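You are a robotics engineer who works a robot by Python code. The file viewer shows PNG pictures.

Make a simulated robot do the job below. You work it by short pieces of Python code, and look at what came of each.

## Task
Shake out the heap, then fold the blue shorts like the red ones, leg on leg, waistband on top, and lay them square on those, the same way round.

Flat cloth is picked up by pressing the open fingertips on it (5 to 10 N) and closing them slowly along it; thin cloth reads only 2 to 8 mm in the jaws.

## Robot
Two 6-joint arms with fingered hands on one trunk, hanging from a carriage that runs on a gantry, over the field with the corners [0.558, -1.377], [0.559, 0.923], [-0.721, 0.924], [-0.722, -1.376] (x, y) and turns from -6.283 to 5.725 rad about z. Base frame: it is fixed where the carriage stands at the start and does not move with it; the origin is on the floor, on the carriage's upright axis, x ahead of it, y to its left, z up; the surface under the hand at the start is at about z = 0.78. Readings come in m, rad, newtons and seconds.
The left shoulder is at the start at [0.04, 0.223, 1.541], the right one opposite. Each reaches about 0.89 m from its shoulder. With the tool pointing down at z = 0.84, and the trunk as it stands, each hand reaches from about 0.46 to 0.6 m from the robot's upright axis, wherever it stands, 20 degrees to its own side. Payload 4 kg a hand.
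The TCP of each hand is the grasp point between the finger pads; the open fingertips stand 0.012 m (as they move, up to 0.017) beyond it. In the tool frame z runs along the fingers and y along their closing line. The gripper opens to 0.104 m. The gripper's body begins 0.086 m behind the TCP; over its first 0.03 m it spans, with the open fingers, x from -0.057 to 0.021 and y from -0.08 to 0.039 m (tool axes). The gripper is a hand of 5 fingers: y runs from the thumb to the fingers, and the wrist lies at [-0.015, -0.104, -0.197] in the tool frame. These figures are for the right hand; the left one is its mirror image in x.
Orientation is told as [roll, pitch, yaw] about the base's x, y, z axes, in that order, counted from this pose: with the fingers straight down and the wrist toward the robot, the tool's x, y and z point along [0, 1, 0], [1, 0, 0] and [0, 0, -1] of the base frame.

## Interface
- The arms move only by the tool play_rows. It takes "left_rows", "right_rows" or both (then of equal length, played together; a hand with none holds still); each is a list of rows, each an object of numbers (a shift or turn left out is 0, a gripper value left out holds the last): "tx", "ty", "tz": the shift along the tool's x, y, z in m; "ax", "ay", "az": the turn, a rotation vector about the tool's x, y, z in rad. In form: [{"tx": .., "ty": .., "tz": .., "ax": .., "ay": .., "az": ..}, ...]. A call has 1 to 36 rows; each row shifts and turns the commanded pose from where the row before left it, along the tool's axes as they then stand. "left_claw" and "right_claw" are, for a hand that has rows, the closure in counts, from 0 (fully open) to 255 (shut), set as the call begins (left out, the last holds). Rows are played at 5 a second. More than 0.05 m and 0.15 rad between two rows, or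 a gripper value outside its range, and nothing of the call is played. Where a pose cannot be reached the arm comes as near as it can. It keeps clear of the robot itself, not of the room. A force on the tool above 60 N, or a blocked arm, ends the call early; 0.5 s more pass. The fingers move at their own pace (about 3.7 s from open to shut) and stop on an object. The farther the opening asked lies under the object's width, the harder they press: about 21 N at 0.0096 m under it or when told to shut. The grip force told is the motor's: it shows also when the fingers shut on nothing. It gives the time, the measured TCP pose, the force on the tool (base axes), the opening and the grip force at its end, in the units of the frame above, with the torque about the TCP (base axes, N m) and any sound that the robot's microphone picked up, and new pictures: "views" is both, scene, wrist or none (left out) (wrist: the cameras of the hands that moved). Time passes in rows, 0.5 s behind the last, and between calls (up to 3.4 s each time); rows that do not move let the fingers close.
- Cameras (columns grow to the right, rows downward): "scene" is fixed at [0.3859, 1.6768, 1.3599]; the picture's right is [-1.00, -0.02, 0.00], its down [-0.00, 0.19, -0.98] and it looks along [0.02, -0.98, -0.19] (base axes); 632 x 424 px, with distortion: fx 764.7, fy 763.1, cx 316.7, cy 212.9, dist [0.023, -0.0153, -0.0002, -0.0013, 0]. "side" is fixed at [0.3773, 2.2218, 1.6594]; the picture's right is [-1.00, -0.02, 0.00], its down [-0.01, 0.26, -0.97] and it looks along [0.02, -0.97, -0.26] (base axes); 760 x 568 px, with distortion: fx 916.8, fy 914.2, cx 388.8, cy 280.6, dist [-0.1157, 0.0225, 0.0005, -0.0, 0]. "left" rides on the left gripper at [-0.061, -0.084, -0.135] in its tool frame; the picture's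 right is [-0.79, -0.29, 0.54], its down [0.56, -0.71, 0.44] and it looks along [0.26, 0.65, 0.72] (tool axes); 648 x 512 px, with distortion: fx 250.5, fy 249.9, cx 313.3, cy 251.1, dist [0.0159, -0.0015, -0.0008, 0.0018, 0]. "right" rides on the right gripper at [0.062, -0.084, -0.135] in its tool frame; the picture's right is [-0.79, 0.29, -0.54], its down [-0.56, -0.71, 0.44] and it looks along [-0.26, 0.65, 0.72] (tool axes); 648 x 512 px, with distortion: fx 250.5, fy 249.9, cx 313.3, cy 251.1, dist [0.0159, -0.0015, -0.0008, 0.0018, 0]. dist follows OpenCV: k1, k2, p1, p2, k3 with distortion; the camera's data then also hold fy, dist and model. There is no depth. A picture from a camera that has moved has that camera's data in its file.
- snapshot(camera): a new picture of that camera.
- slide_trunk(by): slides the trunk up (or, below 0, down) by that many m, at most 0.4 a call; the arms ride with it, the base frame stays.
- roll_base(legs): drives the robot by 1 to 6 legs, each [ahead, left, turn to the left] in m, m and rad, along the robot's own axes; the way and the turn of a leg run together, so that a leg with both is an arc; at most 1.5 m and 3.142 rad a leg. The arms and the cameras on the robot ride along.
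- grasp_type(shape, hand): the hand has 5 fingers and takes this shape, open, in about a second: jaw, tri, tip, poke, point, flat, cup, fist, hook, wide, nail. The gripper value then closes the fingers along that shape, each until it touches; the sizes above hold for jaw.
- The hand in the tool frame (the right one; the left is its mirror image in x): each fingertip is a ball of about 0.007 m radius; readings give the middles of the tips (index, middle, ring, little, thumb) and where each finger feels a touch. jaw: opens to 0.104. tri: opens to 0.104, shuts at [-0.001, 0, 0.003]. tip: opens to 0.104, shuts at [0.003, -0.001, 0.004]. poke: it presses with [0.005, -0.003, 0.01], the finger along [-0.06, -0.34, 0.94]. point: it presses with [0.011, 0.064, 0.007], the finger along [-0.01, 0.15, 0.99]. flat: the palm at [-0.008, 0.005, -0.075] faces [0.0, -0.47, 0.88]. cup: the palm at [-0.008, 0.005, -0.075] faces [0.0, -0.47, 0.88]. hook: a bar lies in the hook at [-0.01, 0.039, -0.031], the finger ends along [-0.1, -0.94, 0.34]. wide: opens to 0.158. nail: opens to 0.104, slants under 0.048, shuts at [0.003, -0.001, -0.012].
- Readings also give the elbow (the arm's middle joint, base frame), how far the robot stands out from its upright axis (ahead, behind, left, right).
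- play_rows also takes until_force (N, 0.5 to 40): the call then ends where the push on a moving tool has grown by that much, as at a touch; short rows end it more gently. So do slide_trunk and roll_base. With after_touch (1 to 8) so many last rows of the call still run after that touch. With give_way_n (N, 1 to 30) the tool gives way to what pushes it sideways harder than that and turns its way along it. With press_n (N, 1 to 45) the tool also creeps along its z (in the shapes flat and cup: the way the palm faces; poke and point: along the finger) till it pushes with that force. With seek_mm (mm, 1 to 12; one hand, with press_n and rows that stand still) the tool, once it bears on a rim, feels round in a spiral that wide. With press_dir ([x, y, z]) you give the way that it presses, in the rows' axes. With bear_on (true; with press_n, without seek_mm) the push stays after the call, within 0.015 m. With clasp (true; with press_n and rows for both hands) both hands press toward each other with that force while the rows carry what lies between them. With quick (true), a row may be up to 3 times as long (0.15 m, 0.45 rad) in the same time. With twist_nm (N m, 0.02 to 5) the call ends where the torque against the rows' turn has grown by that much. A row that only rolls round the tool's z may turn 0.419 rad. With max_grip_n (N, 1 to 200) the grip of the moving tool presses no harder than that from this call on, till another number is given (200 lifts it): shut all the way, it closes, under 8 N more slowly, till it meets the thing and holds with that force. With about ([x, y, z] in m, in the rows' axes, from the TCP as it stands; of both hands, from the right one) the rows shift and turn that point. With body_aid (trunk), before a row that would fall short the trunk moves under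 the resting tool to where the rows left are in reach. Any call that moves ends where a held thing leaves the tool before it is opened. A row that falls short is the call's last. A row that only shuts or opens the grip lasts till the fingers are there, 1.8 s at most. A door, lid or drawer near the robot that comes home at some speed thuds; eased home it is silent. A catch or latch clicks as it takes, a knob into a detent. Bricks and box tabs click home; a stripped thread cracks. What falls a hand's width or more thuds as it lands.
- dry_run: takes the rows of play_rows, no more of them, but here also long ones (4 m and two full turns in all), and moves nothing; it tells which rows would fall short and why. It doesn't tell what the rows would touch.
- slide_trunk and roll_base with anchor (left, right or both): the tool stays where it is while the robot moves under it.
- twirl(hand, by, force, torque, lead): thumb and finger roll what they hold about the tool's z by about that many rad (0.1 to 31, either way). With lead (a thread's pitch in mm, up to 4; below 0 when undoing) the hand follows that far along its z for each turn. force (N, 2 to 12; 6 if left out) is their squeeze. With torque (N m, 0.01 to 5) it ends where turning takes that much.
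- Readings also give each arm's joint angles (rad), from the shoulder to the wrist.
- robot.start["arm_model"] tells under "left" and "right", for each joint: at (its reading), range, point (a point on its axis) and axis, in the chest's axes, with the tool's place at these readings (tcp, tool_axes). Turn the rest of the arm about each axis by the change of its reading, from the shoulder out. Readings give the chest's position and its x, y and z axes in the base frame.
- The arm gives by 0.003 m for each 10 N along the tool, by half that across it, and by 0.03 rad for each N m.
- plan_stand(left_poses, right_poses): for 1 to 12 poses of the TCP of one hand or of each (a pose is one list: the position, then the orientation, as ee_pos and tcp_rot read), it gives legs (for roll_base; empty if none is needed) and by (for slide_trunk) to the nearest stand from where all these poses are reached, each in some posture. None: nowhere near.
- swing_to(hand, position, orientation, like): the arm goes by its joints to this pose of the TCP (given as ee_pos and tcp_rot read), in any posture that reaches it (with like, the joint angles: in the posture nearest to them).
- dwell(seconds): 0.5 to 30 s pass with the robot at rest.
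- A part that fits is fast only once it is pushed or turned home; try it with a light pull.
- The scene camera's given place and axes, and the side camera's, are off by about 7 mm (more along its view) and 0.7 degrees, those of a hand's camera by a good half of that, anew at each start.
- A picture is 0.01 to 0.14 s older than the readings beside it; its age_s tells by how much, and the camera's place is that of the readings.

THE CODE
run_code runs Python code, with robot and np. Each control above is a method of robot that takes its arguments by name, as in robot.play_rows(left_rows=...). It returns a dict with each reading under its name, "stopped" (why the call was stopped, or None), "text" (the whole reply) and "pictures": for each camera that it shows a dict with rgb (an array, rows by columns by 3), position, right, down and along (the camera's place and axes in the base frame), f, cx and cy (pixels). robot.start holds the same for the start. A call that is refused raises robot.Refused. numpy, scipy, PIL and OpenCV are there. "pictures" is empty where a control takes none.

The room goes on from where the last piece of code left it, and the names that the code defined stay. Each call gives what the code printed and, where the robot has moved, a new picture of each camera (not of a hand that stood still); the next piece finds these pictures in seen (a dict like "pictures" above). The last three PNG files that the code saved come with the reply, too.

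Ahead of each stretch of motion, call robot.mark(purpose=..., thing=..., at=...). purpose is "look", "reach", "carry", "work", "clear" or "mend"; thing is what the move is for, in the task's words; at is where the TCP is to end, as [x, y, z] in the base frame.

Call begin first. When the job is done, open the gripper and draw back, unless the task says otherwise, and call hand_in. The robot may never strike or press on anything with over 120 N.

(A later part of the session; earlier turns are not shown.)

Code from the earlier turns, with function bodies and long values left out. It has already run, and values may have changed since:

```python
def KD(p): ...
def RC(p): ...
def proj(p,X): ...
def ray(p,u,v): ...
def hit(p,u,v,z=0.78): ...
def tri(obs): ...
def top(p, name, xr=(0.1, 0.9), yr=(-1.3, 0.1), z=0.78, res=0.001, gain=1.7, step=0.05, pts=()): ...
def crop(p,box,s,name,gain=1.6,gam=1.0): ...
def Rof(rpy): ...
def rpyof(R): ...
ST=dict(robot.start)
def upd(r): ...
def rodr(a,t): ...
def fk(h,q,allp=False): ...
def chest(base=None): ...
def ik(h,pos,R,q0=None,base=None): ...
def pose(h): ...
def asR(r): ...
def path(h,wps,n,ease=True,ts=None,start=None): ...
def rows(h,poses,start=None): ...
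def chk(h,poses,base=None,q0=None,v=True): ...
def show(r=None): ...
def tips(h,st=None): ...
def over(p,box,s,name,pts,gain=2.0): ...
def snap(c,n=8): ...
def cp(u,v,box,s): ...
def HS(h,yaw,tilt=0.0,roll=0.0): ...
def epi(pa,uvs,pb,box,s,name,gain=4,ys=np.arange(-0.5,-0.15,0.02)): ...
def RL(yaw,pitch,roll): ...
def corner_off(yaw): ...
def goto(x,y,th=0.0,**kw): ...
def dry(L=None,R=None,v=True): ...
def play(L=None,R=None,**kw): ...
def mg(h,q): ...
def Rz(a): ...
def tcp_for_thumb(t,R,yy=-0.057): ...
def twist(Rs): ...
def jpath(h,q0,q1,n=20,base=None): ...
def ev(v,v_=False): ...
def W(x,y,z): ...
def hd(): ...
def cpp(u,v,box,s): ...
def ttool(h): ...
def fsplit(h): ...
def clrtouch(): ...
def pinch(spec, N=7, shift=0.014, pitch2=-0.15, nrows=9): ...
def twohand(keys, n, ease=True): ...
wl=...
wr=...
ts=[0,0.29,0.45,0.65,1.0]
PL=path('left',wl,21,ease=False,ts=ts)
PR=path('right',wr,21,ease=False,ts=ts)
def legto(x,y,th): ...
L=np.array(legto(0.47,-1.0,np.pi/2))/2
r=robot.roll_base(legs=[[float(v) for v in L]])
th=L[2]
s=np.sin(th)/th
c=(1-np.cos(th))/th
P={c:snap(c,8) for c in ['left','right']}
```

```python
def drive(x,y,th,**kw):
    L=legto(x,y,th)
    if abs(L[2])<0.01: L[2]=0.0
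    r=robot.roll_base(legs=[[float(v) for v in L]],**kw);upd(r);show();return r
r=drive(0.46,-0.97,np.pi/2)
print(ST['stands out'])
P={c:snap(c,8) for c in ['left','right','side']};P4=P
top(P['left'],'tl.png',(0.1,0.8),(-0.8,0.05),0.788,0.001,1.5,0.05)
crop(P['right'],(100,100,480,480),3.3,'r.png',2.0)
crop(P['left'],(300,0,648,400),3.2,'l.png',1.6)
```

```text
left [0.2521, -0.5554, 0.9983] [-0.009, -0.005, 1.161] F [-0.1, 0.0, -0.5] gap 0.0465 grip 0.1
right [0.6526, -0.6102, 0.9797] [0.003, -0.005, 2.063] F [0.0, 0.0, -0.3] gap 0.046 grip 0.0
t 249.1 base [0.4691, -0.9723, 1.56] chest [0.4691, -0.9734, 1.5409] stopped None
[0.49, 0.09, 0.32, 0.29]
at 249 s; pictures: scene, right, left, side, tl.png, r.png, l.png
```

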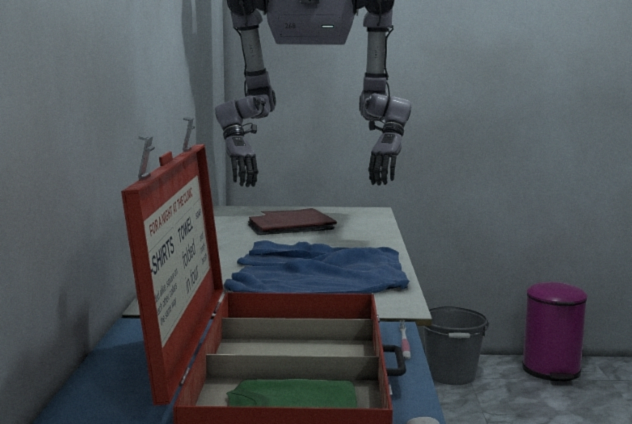

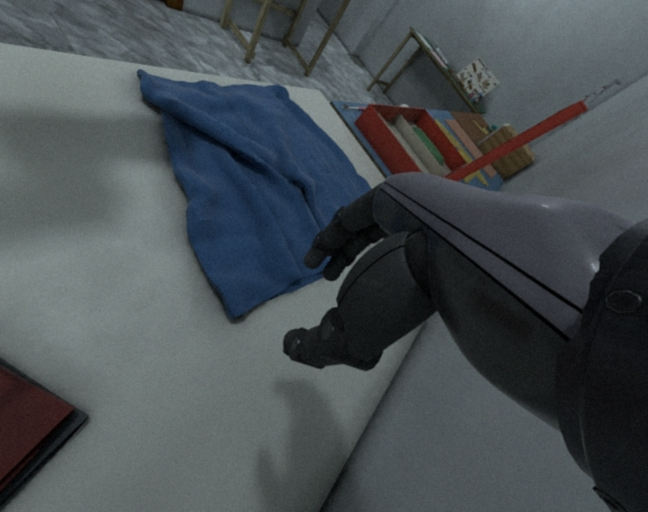

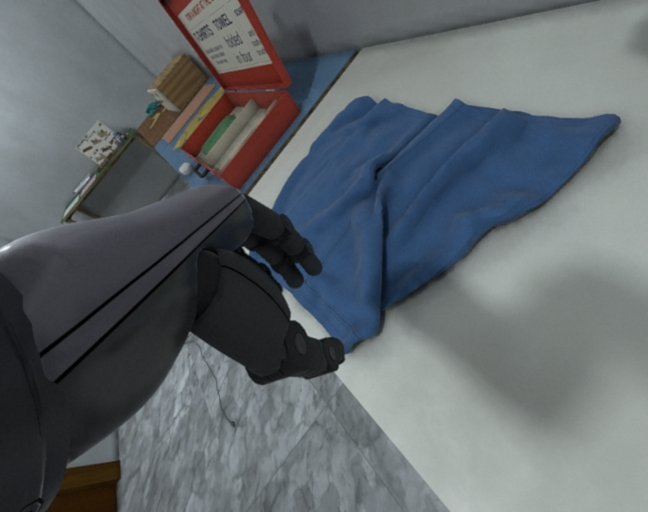

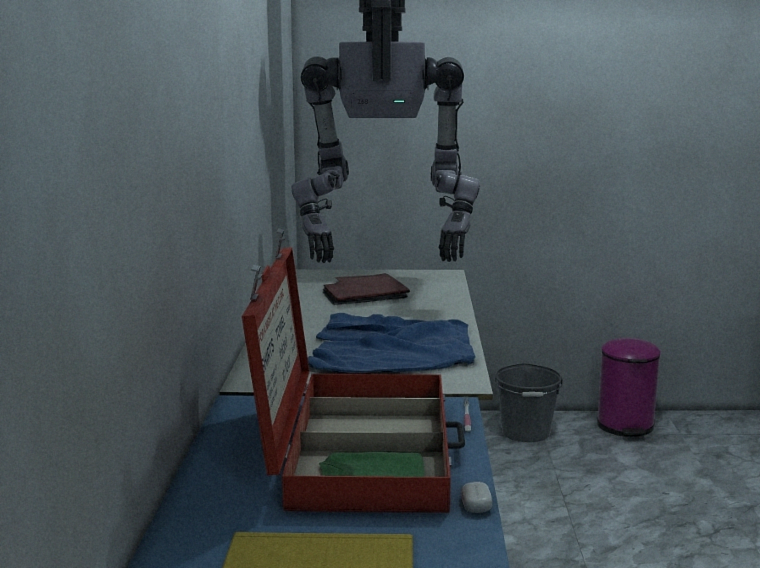

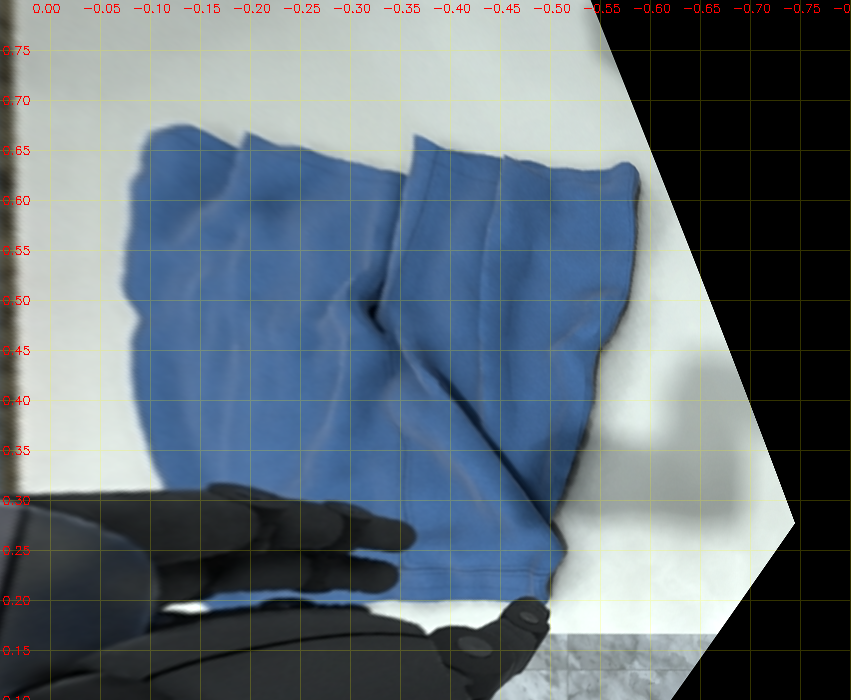

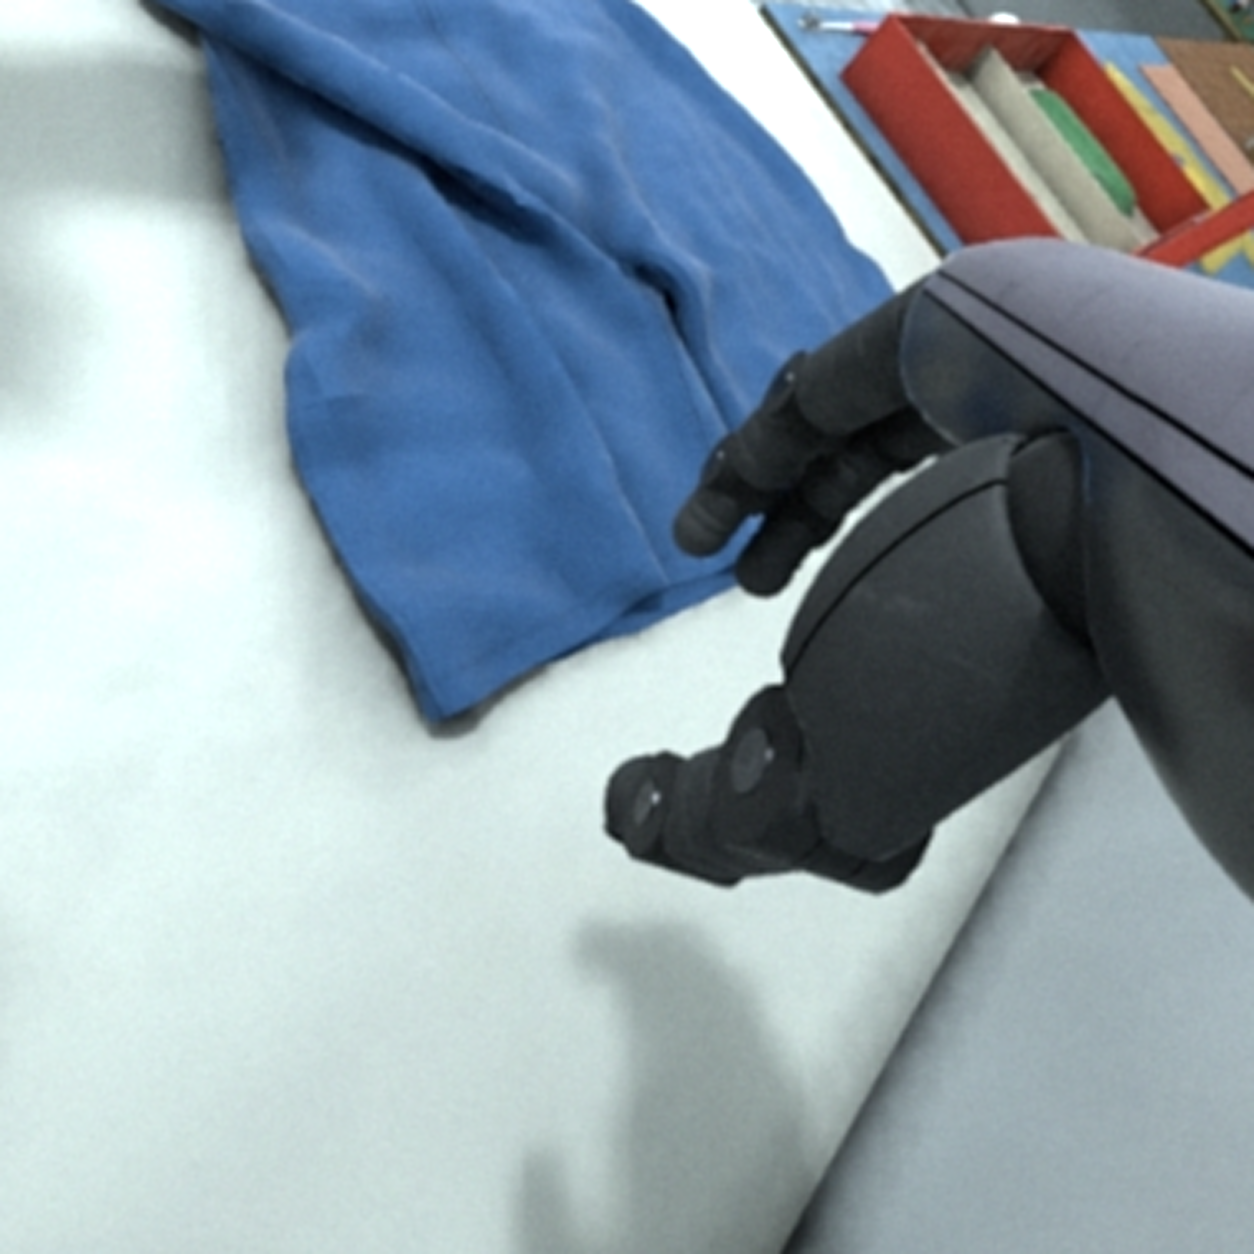

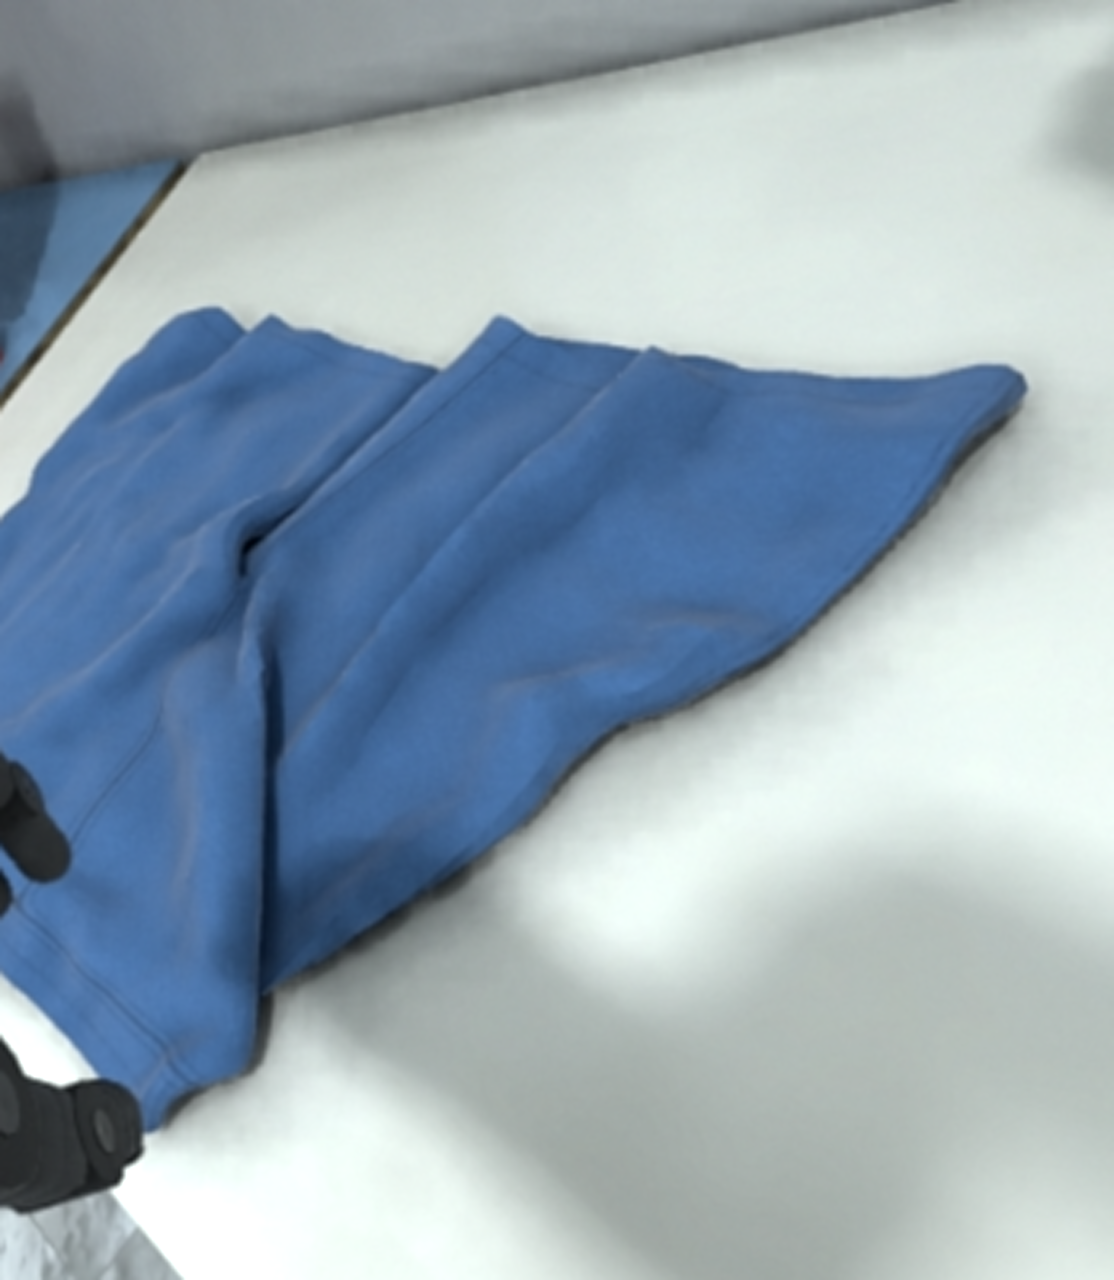

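```python
c=tri([(P['right'],*cpp(437,720,(100,100),3.3)),(P['left'],*cpp(1026,385,(300,0),3.2))]);print(c)
for uv in [(437,720),(390,620),(295,465),(560,655),(660,615)]:
    print(uv,hit(P['right'],*cpp(*uv,(100,100),3.3),0.79))
B=[0.469,-0.973,1.56,1.541]
for zc in (1.541,1.48,1.42):
    B[3]=zc
    for h,p,R in [('left',(0.235,-0.465,0.797),RL(1.2,-0.1,0)),('right',(0.615,-0.575,0.793),RL(2.2,-0.04,0)),('right',(0.66,-0.65,0.81),RL(2.1,-0.3,0))]:
        q,e,m=ik(h,np.array(p),R,base=B);print(zc,h,np.round(q,2),round(e,4),round(mg(h,q),2))
```

```text
(array([ 0.626, -0.588,  0.791]), [array([-0.7,  0.4]), array([-0.9, -0.4])])
(437, 720) [ 0.626 -0.586  0.79 ]
(390, 620) [ 0.583 -0.581  0.79 ]
(295, 465) [ 0.508 -0.58   0.79 ]
(560, 655) [ 0.631 -0.526  0.79 ]
(660, 615) [ 0.642 -0.468  0.79 ]
1.541 left [ 0.43  0.07  0.    0.46  1.08 -0.35 -1.3 ] 0.0 0.1
1.541 right [ 0.04 -0.1   0.    1.02  0.59 -0.57 -1.09] 0.0 0.09
1.541 right [-0.27  0.09  0.    1.3   1.33 -0.48 -1.55] 0.0 0.28
1.48 left [ 0.17  0.04  0.    1.05  0.53 -0.56 -0.71] 0.0 0.25
1.48 right [-0.09 -0.13  0.    1.36  0.42 -0.76 -0.92] 0.0 0.06
1.48 right [-0.39  0.06  0.    1.61  1.   -0.54 -1.2 ] 0.0 0.25
1.42 left [ 0.08  0.04  0.    1.35  0.4  -0.75 -0.55] 0.0 0.23
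1.42 right [-0.15 -0.16  0.    1.61  0.33 -0.94 -0.83] 0.0 0.03
1.42 right [-0.48  0.05  0.    1.85  0.8  -0.64 -0.98] 0.0 0.24
at 249 s; pictures: none, as the robot has not moved
```

```python
robot.mark(purpose='reach',thing='blue shorts right leg',at=[0.6065,-0.576,0.795])
r=robot.slide_trunk(by=-0.08);upd(r);show()
wl=[((0.222,-0.495,0.85),RL(1.2,0.06,0)),((0.217,-0.484,0.805),RL(1.2,0.1,0))]
wr=[((0.615,-0.585,0.845),RL(2.1,-0.04,0)),((0.6065,-0.577,0.803),RL(2.1,-0.04,0))]
PL=path('left',wl,9);PR=path('right',wr,9)
chk('left',PL);chk('right',PR)
if dry(PL,PR):
    r=play(PL,PR)
    print(tips('right'))
    P={c:snap(c,6) for c in ['left','right']}
    crop(P['right'],(150,150,450,420),4,'r.png',2.2)
    crop(P['left'],(200,150,500,420),4,'l.png',1.7)
```

```text
left [0.2521, -0.5553, 0.9191] [-0.007, -0.005, 1.161] F [-0.5, -0.1, -0.4] gap 0.0465 grip 0.1
right [0.6527, -0.6103, 0.9001] [0.003, -0.005, 2.063] F [0.0, 0.1, -0.1] gap 0.046 grip 0.0
t 250.6 base [0.4695, -0.9723, 1.56] chest [0.4694, -0.9734, 1.4606] stopped None
left maxerr 0.0000 minmargin 0.39 maxdq 0.09 qend [ 0.16  0.03  0.    1.19  0.29 -0.85 -0.5 ]
right maxerr 0.0000 minmargin 0.20 maxdq 0.06 qend [-0.15 -0.19  0.    1.49  0.27 -0.78 -0.76]
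DRY ok
left [0.2172, -0.484, 0.8046] [0.0, 0.099, 1.199] F [-0.1, -0.3, -0.2] gap 0.0465 grip 0.0
right [0.6063, -0.5772, 0.8021] [0.003, -0.037, 2.096] F [0.0, -0.1, -0.1] gap 0.046 grip 0.1
t 252.9 base [0.4695, -0.9724, 1.562] chest [0.4694, -0.9735, 1.4607] stopped None
[[ 0.584 -0.555  0.799]
 [ 0.6   -0.546  0.799]
 [ 0.616 -0.536  0.803]
 [ 0.634 -0.525  0.815]
 [ 0.623 -0.605  0.798]]
at 253 s; pictures: scene, right, left, side, r.png, l.png
```

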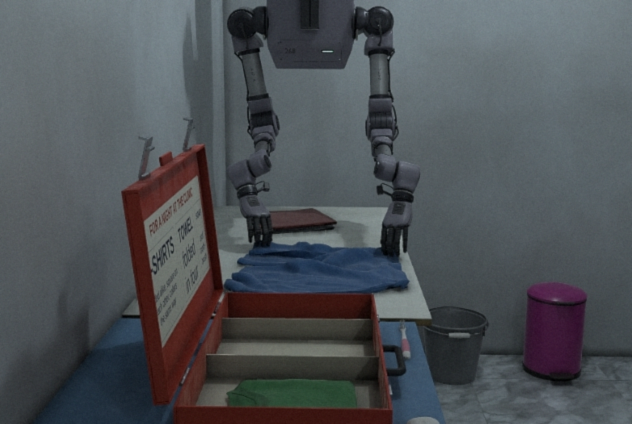

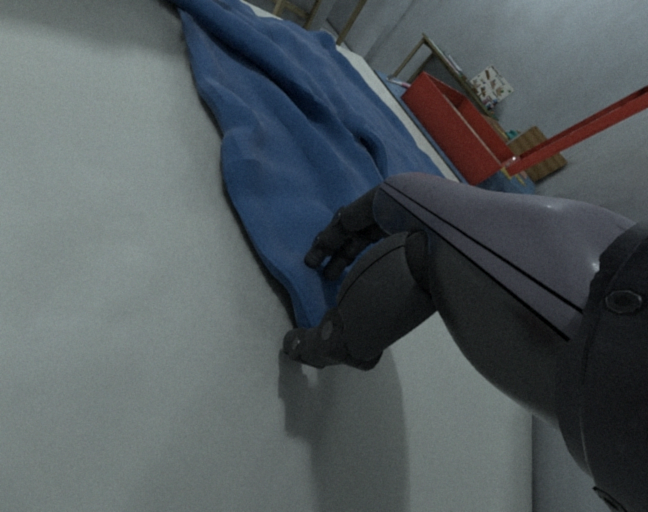

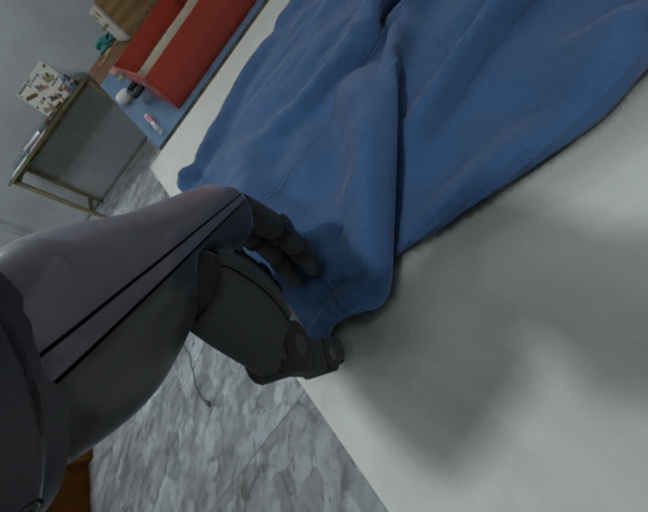

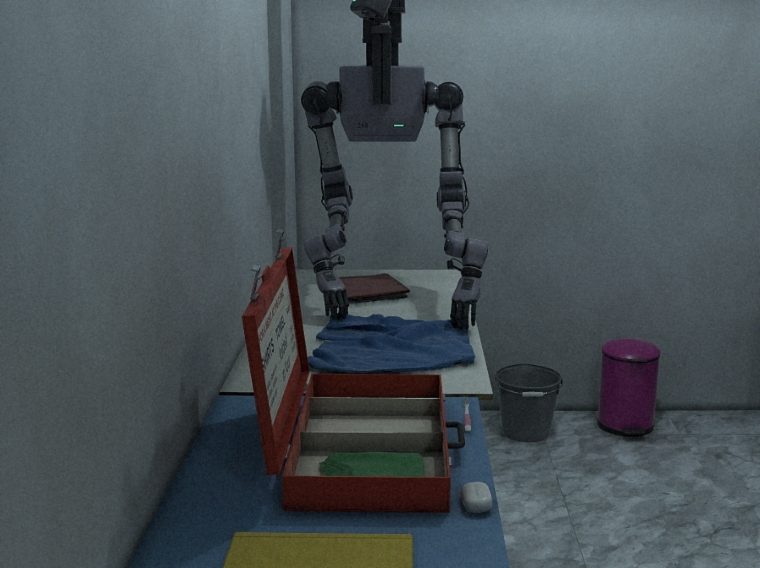

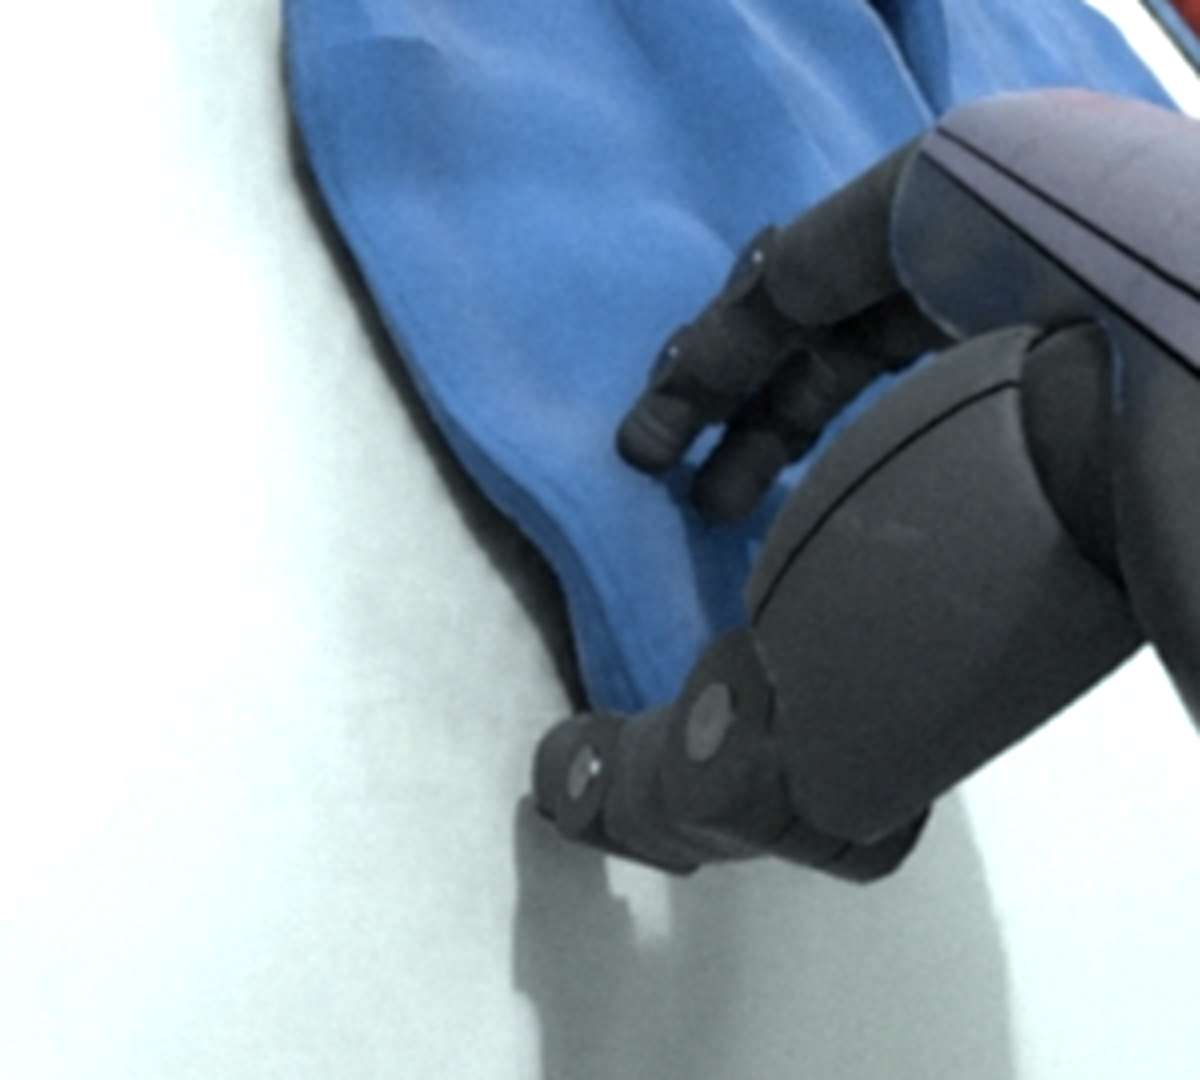

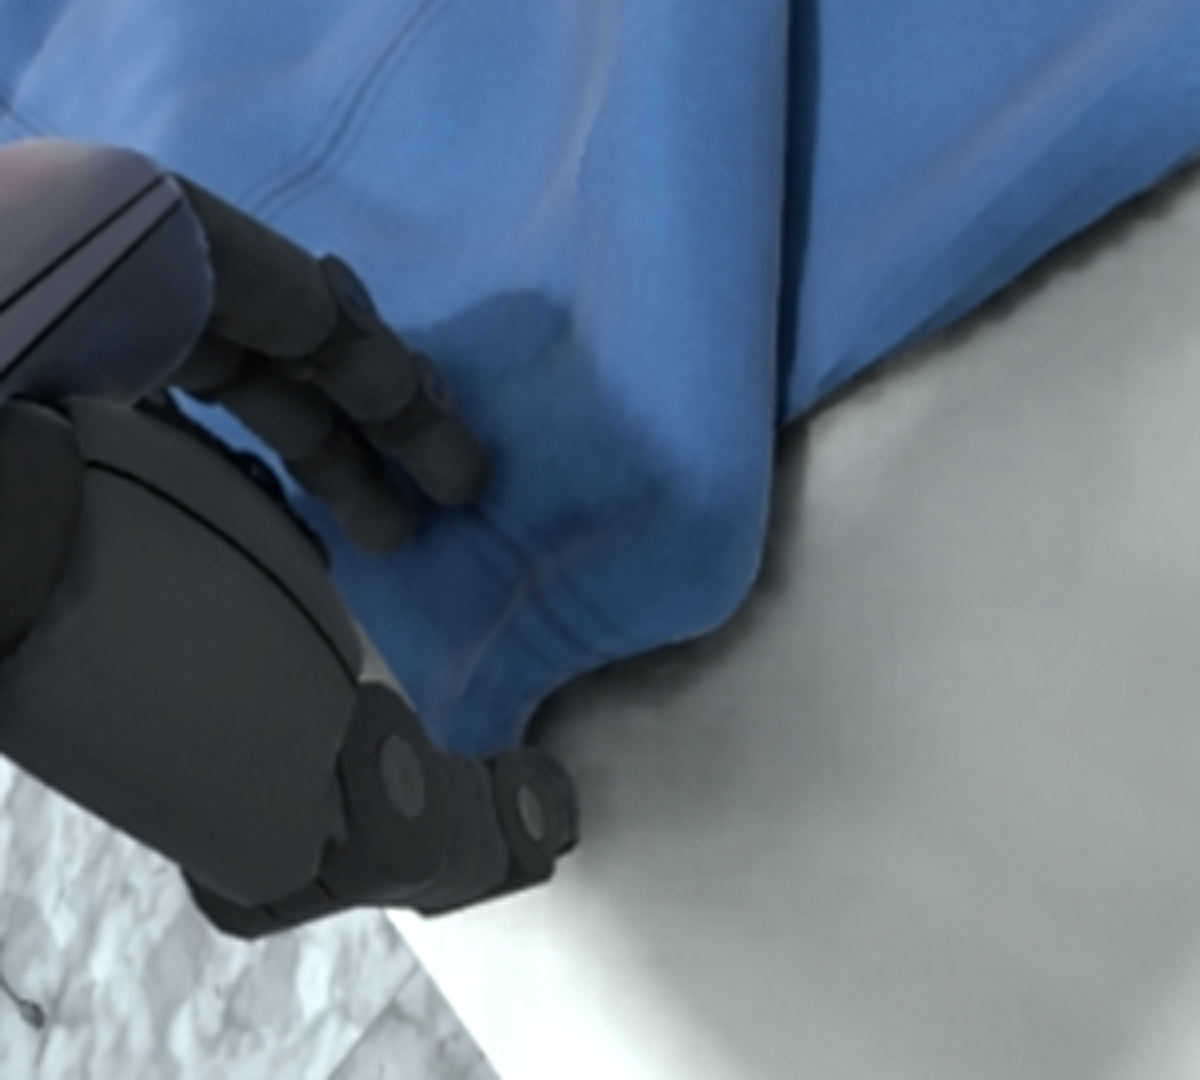

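```python
a=path('left',[((0.217,-0.484,0.7975),RL(1.2,0.1,0))],2);PL=a+[a[-1]]*4
a=path('right',[((0.603,-0.580,0.7955),RL(2.1,-0.04,0))],2);PR=a+[a[-1]]*4
clrtouch();r=play(PL,PR,press_n=6,bear_on=True)
fsplit('left');fsplit('right')
p,R=pose('right');d=np.array([np.cos(2.1),np.sin(2.1),0])
a=path('right',[(p+d*0.016,RL(2.1,-0.15,0))],9,ease=False);PR=a+[a[-1]]*3
clrtouch();r=play(None,PR,press_n=6,right_claw=255)
fsplit('left');fsplit('right')
P={c:snap(c,6) for c in ['right','side']}
crop(P['right'],(150,150,450,420),4,'r.png',2.2)
```

```text
left [0.2167, -0.4829, 0.7965] [0.0, 0.091, 1.199] F [-0.2, -1.9, 5.8] gap 0.047 grip 0.0
right [0.6038, -0.5787, 0.7935] [-0.004, -0.04, 2.105] F [0.6, -0.8, 6.8] gap 0.0457 grip 0.0
t 254.6 base [0.4695, -0.9723, 1.562] chest [0.4694, -0.9732, 1.4607] stopped None
left F [-0.2 -1.9  5.8] T [ 0.24 -0.13  0.01] Ttool [-0.271 -0.035 -0.007] touch None tips [[0.2354, -0.458, 0.7896], [0.2187, -0.4508, 0.7897], [0.2014, -0.4437, 0.7933], [0.1821, -0.4346, 0.8051], [0.2055, -0.512, 0.796]]
right F [ 0.6 -0.8  6.8] T [-0.2  -0.13  0.  ] Ttool [ 0.238 -0.01  -0.001] touch [None, None, None, None, [0.0038, -0.0359, 0.0117]] tips [[0.5812, -0.5571, 0.7907], [0.5972, -0.5471, 0.7911], [0.6128, -0.5371, 0.7948], [0.6308, -0.5267, 0.8065], [0.6205, -0.6055, 0.7884]]
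left [0.2168, -0.4829, 0.7967] [0.0, 0.092, 1.199] F [-0.4, -0.9, 5.3] gap 0.0467 grip 0.1
right [0.5944, -0.5656, 0.7947] [0.003, -0.147, 2.103] F [0.6, -1.6, 4.2] gap 0.0 grip 21.1
t 257.3 base [0.4695, -0.9723, 1.562] chest [0.4694, -0.9733, 1.4606] stopped None
left F [-0.4 -0.9  5.3] T [ 0.2  -0.15  0.01] Ttool [-0.241 -0.068 -0.004] touch None tips [[0.2355, -0.458, 0.7898], [0.2188, -0.4508, 0.7899], [0.2015, -0.4437, 0.7934], [0.1822, -0.4346, 0.8053], [0.2056, -0.512, 0.7963]]
right F [ 0.6 -1.6  4.2] T [ 0.01 -0.02 -0.02] Ttool [ 0.001 -0.025  0.017] touch [None, None, None, None, [0.0026, -0.0166, 0.0126]] tips [[0.5877, -0.5666, 0.7917], [0.6015, -0.5582, 0.7897], [0.6174, -0.5523, 0.7945], [0.6324, -0.5451, 0.8067], [0.6014, -0.5743, 0.7885]]
at 257 s; pictures: scene, right, left, side, r.png
```

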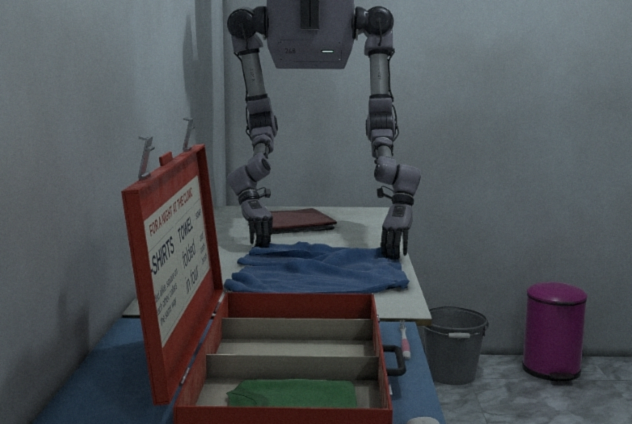

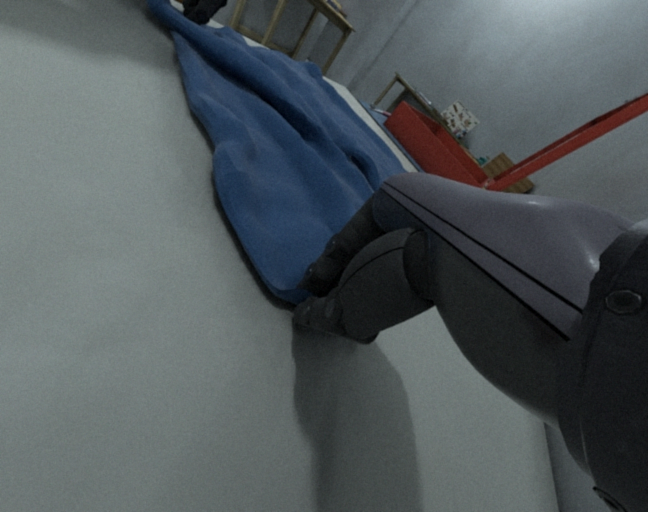

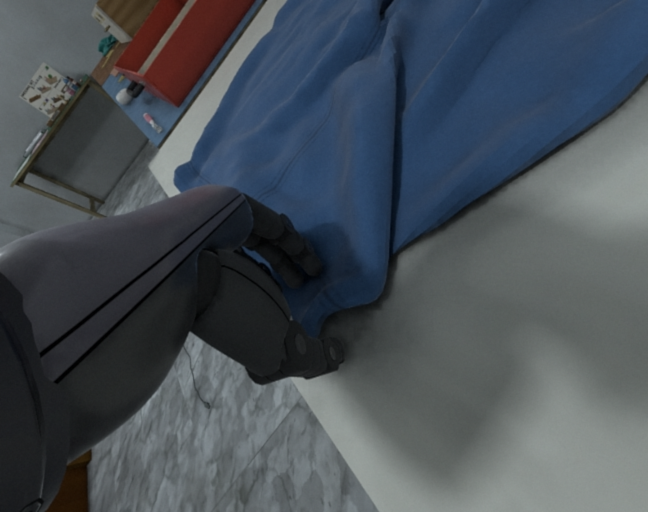

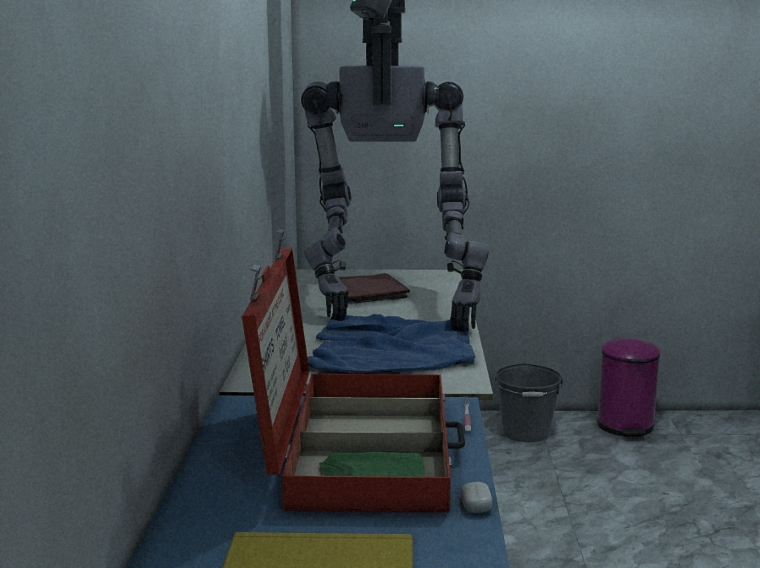

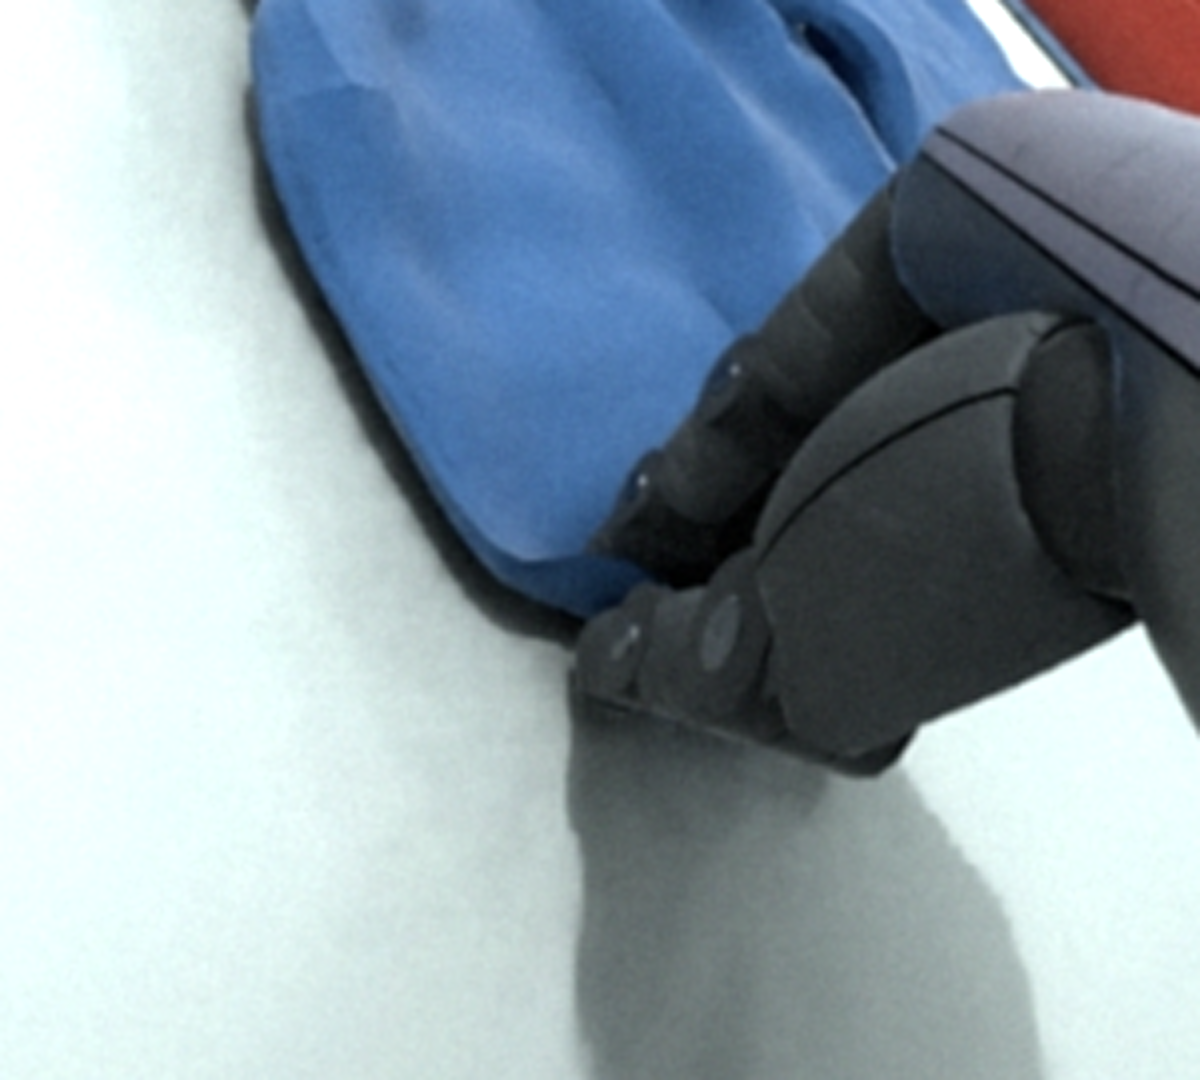

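```python
PR=path('right',[((0.602,-0.578,0.818),RL(2.1,-0.2,0)),((0.628,-0.622,0.822),RL(2.1,-0.3,0))],9)
robot.mark(purpose='work',thing='blue shorts right leg',at=[0.628,-0.622,0.822])
r=play(None,PR)
P={c:snap(c,6) for c in ['left','right','side']}
crop(P['right'],(100,0,500,400),3,'r.png',2.0)
crop(P['left'],(170,0,648,380),2.8,'l.png',1.7)
crop(P['side'],(290,275,490,385),7,'b.png',1.8)
```

```text
left [0.2169, -0.4824, 0.7964] [0.0, 0.089, 1.199] F [0.2, -1.0, 7.1] gap 0.0462 grip 0.1
right [0.6272, -0.6229, 0.8192] [0.004, -0.305, 2.093] F [-0.3, 0.4, -0.4] gap 0.0 grip 20.9
t 260.1 base [0.4695, -0.9723, 1.56] chest [0.4692, -0.9732, 1.4607] stopped None
at 260 s; pictures: scene, right, side, r.png, l.png, b.png
```

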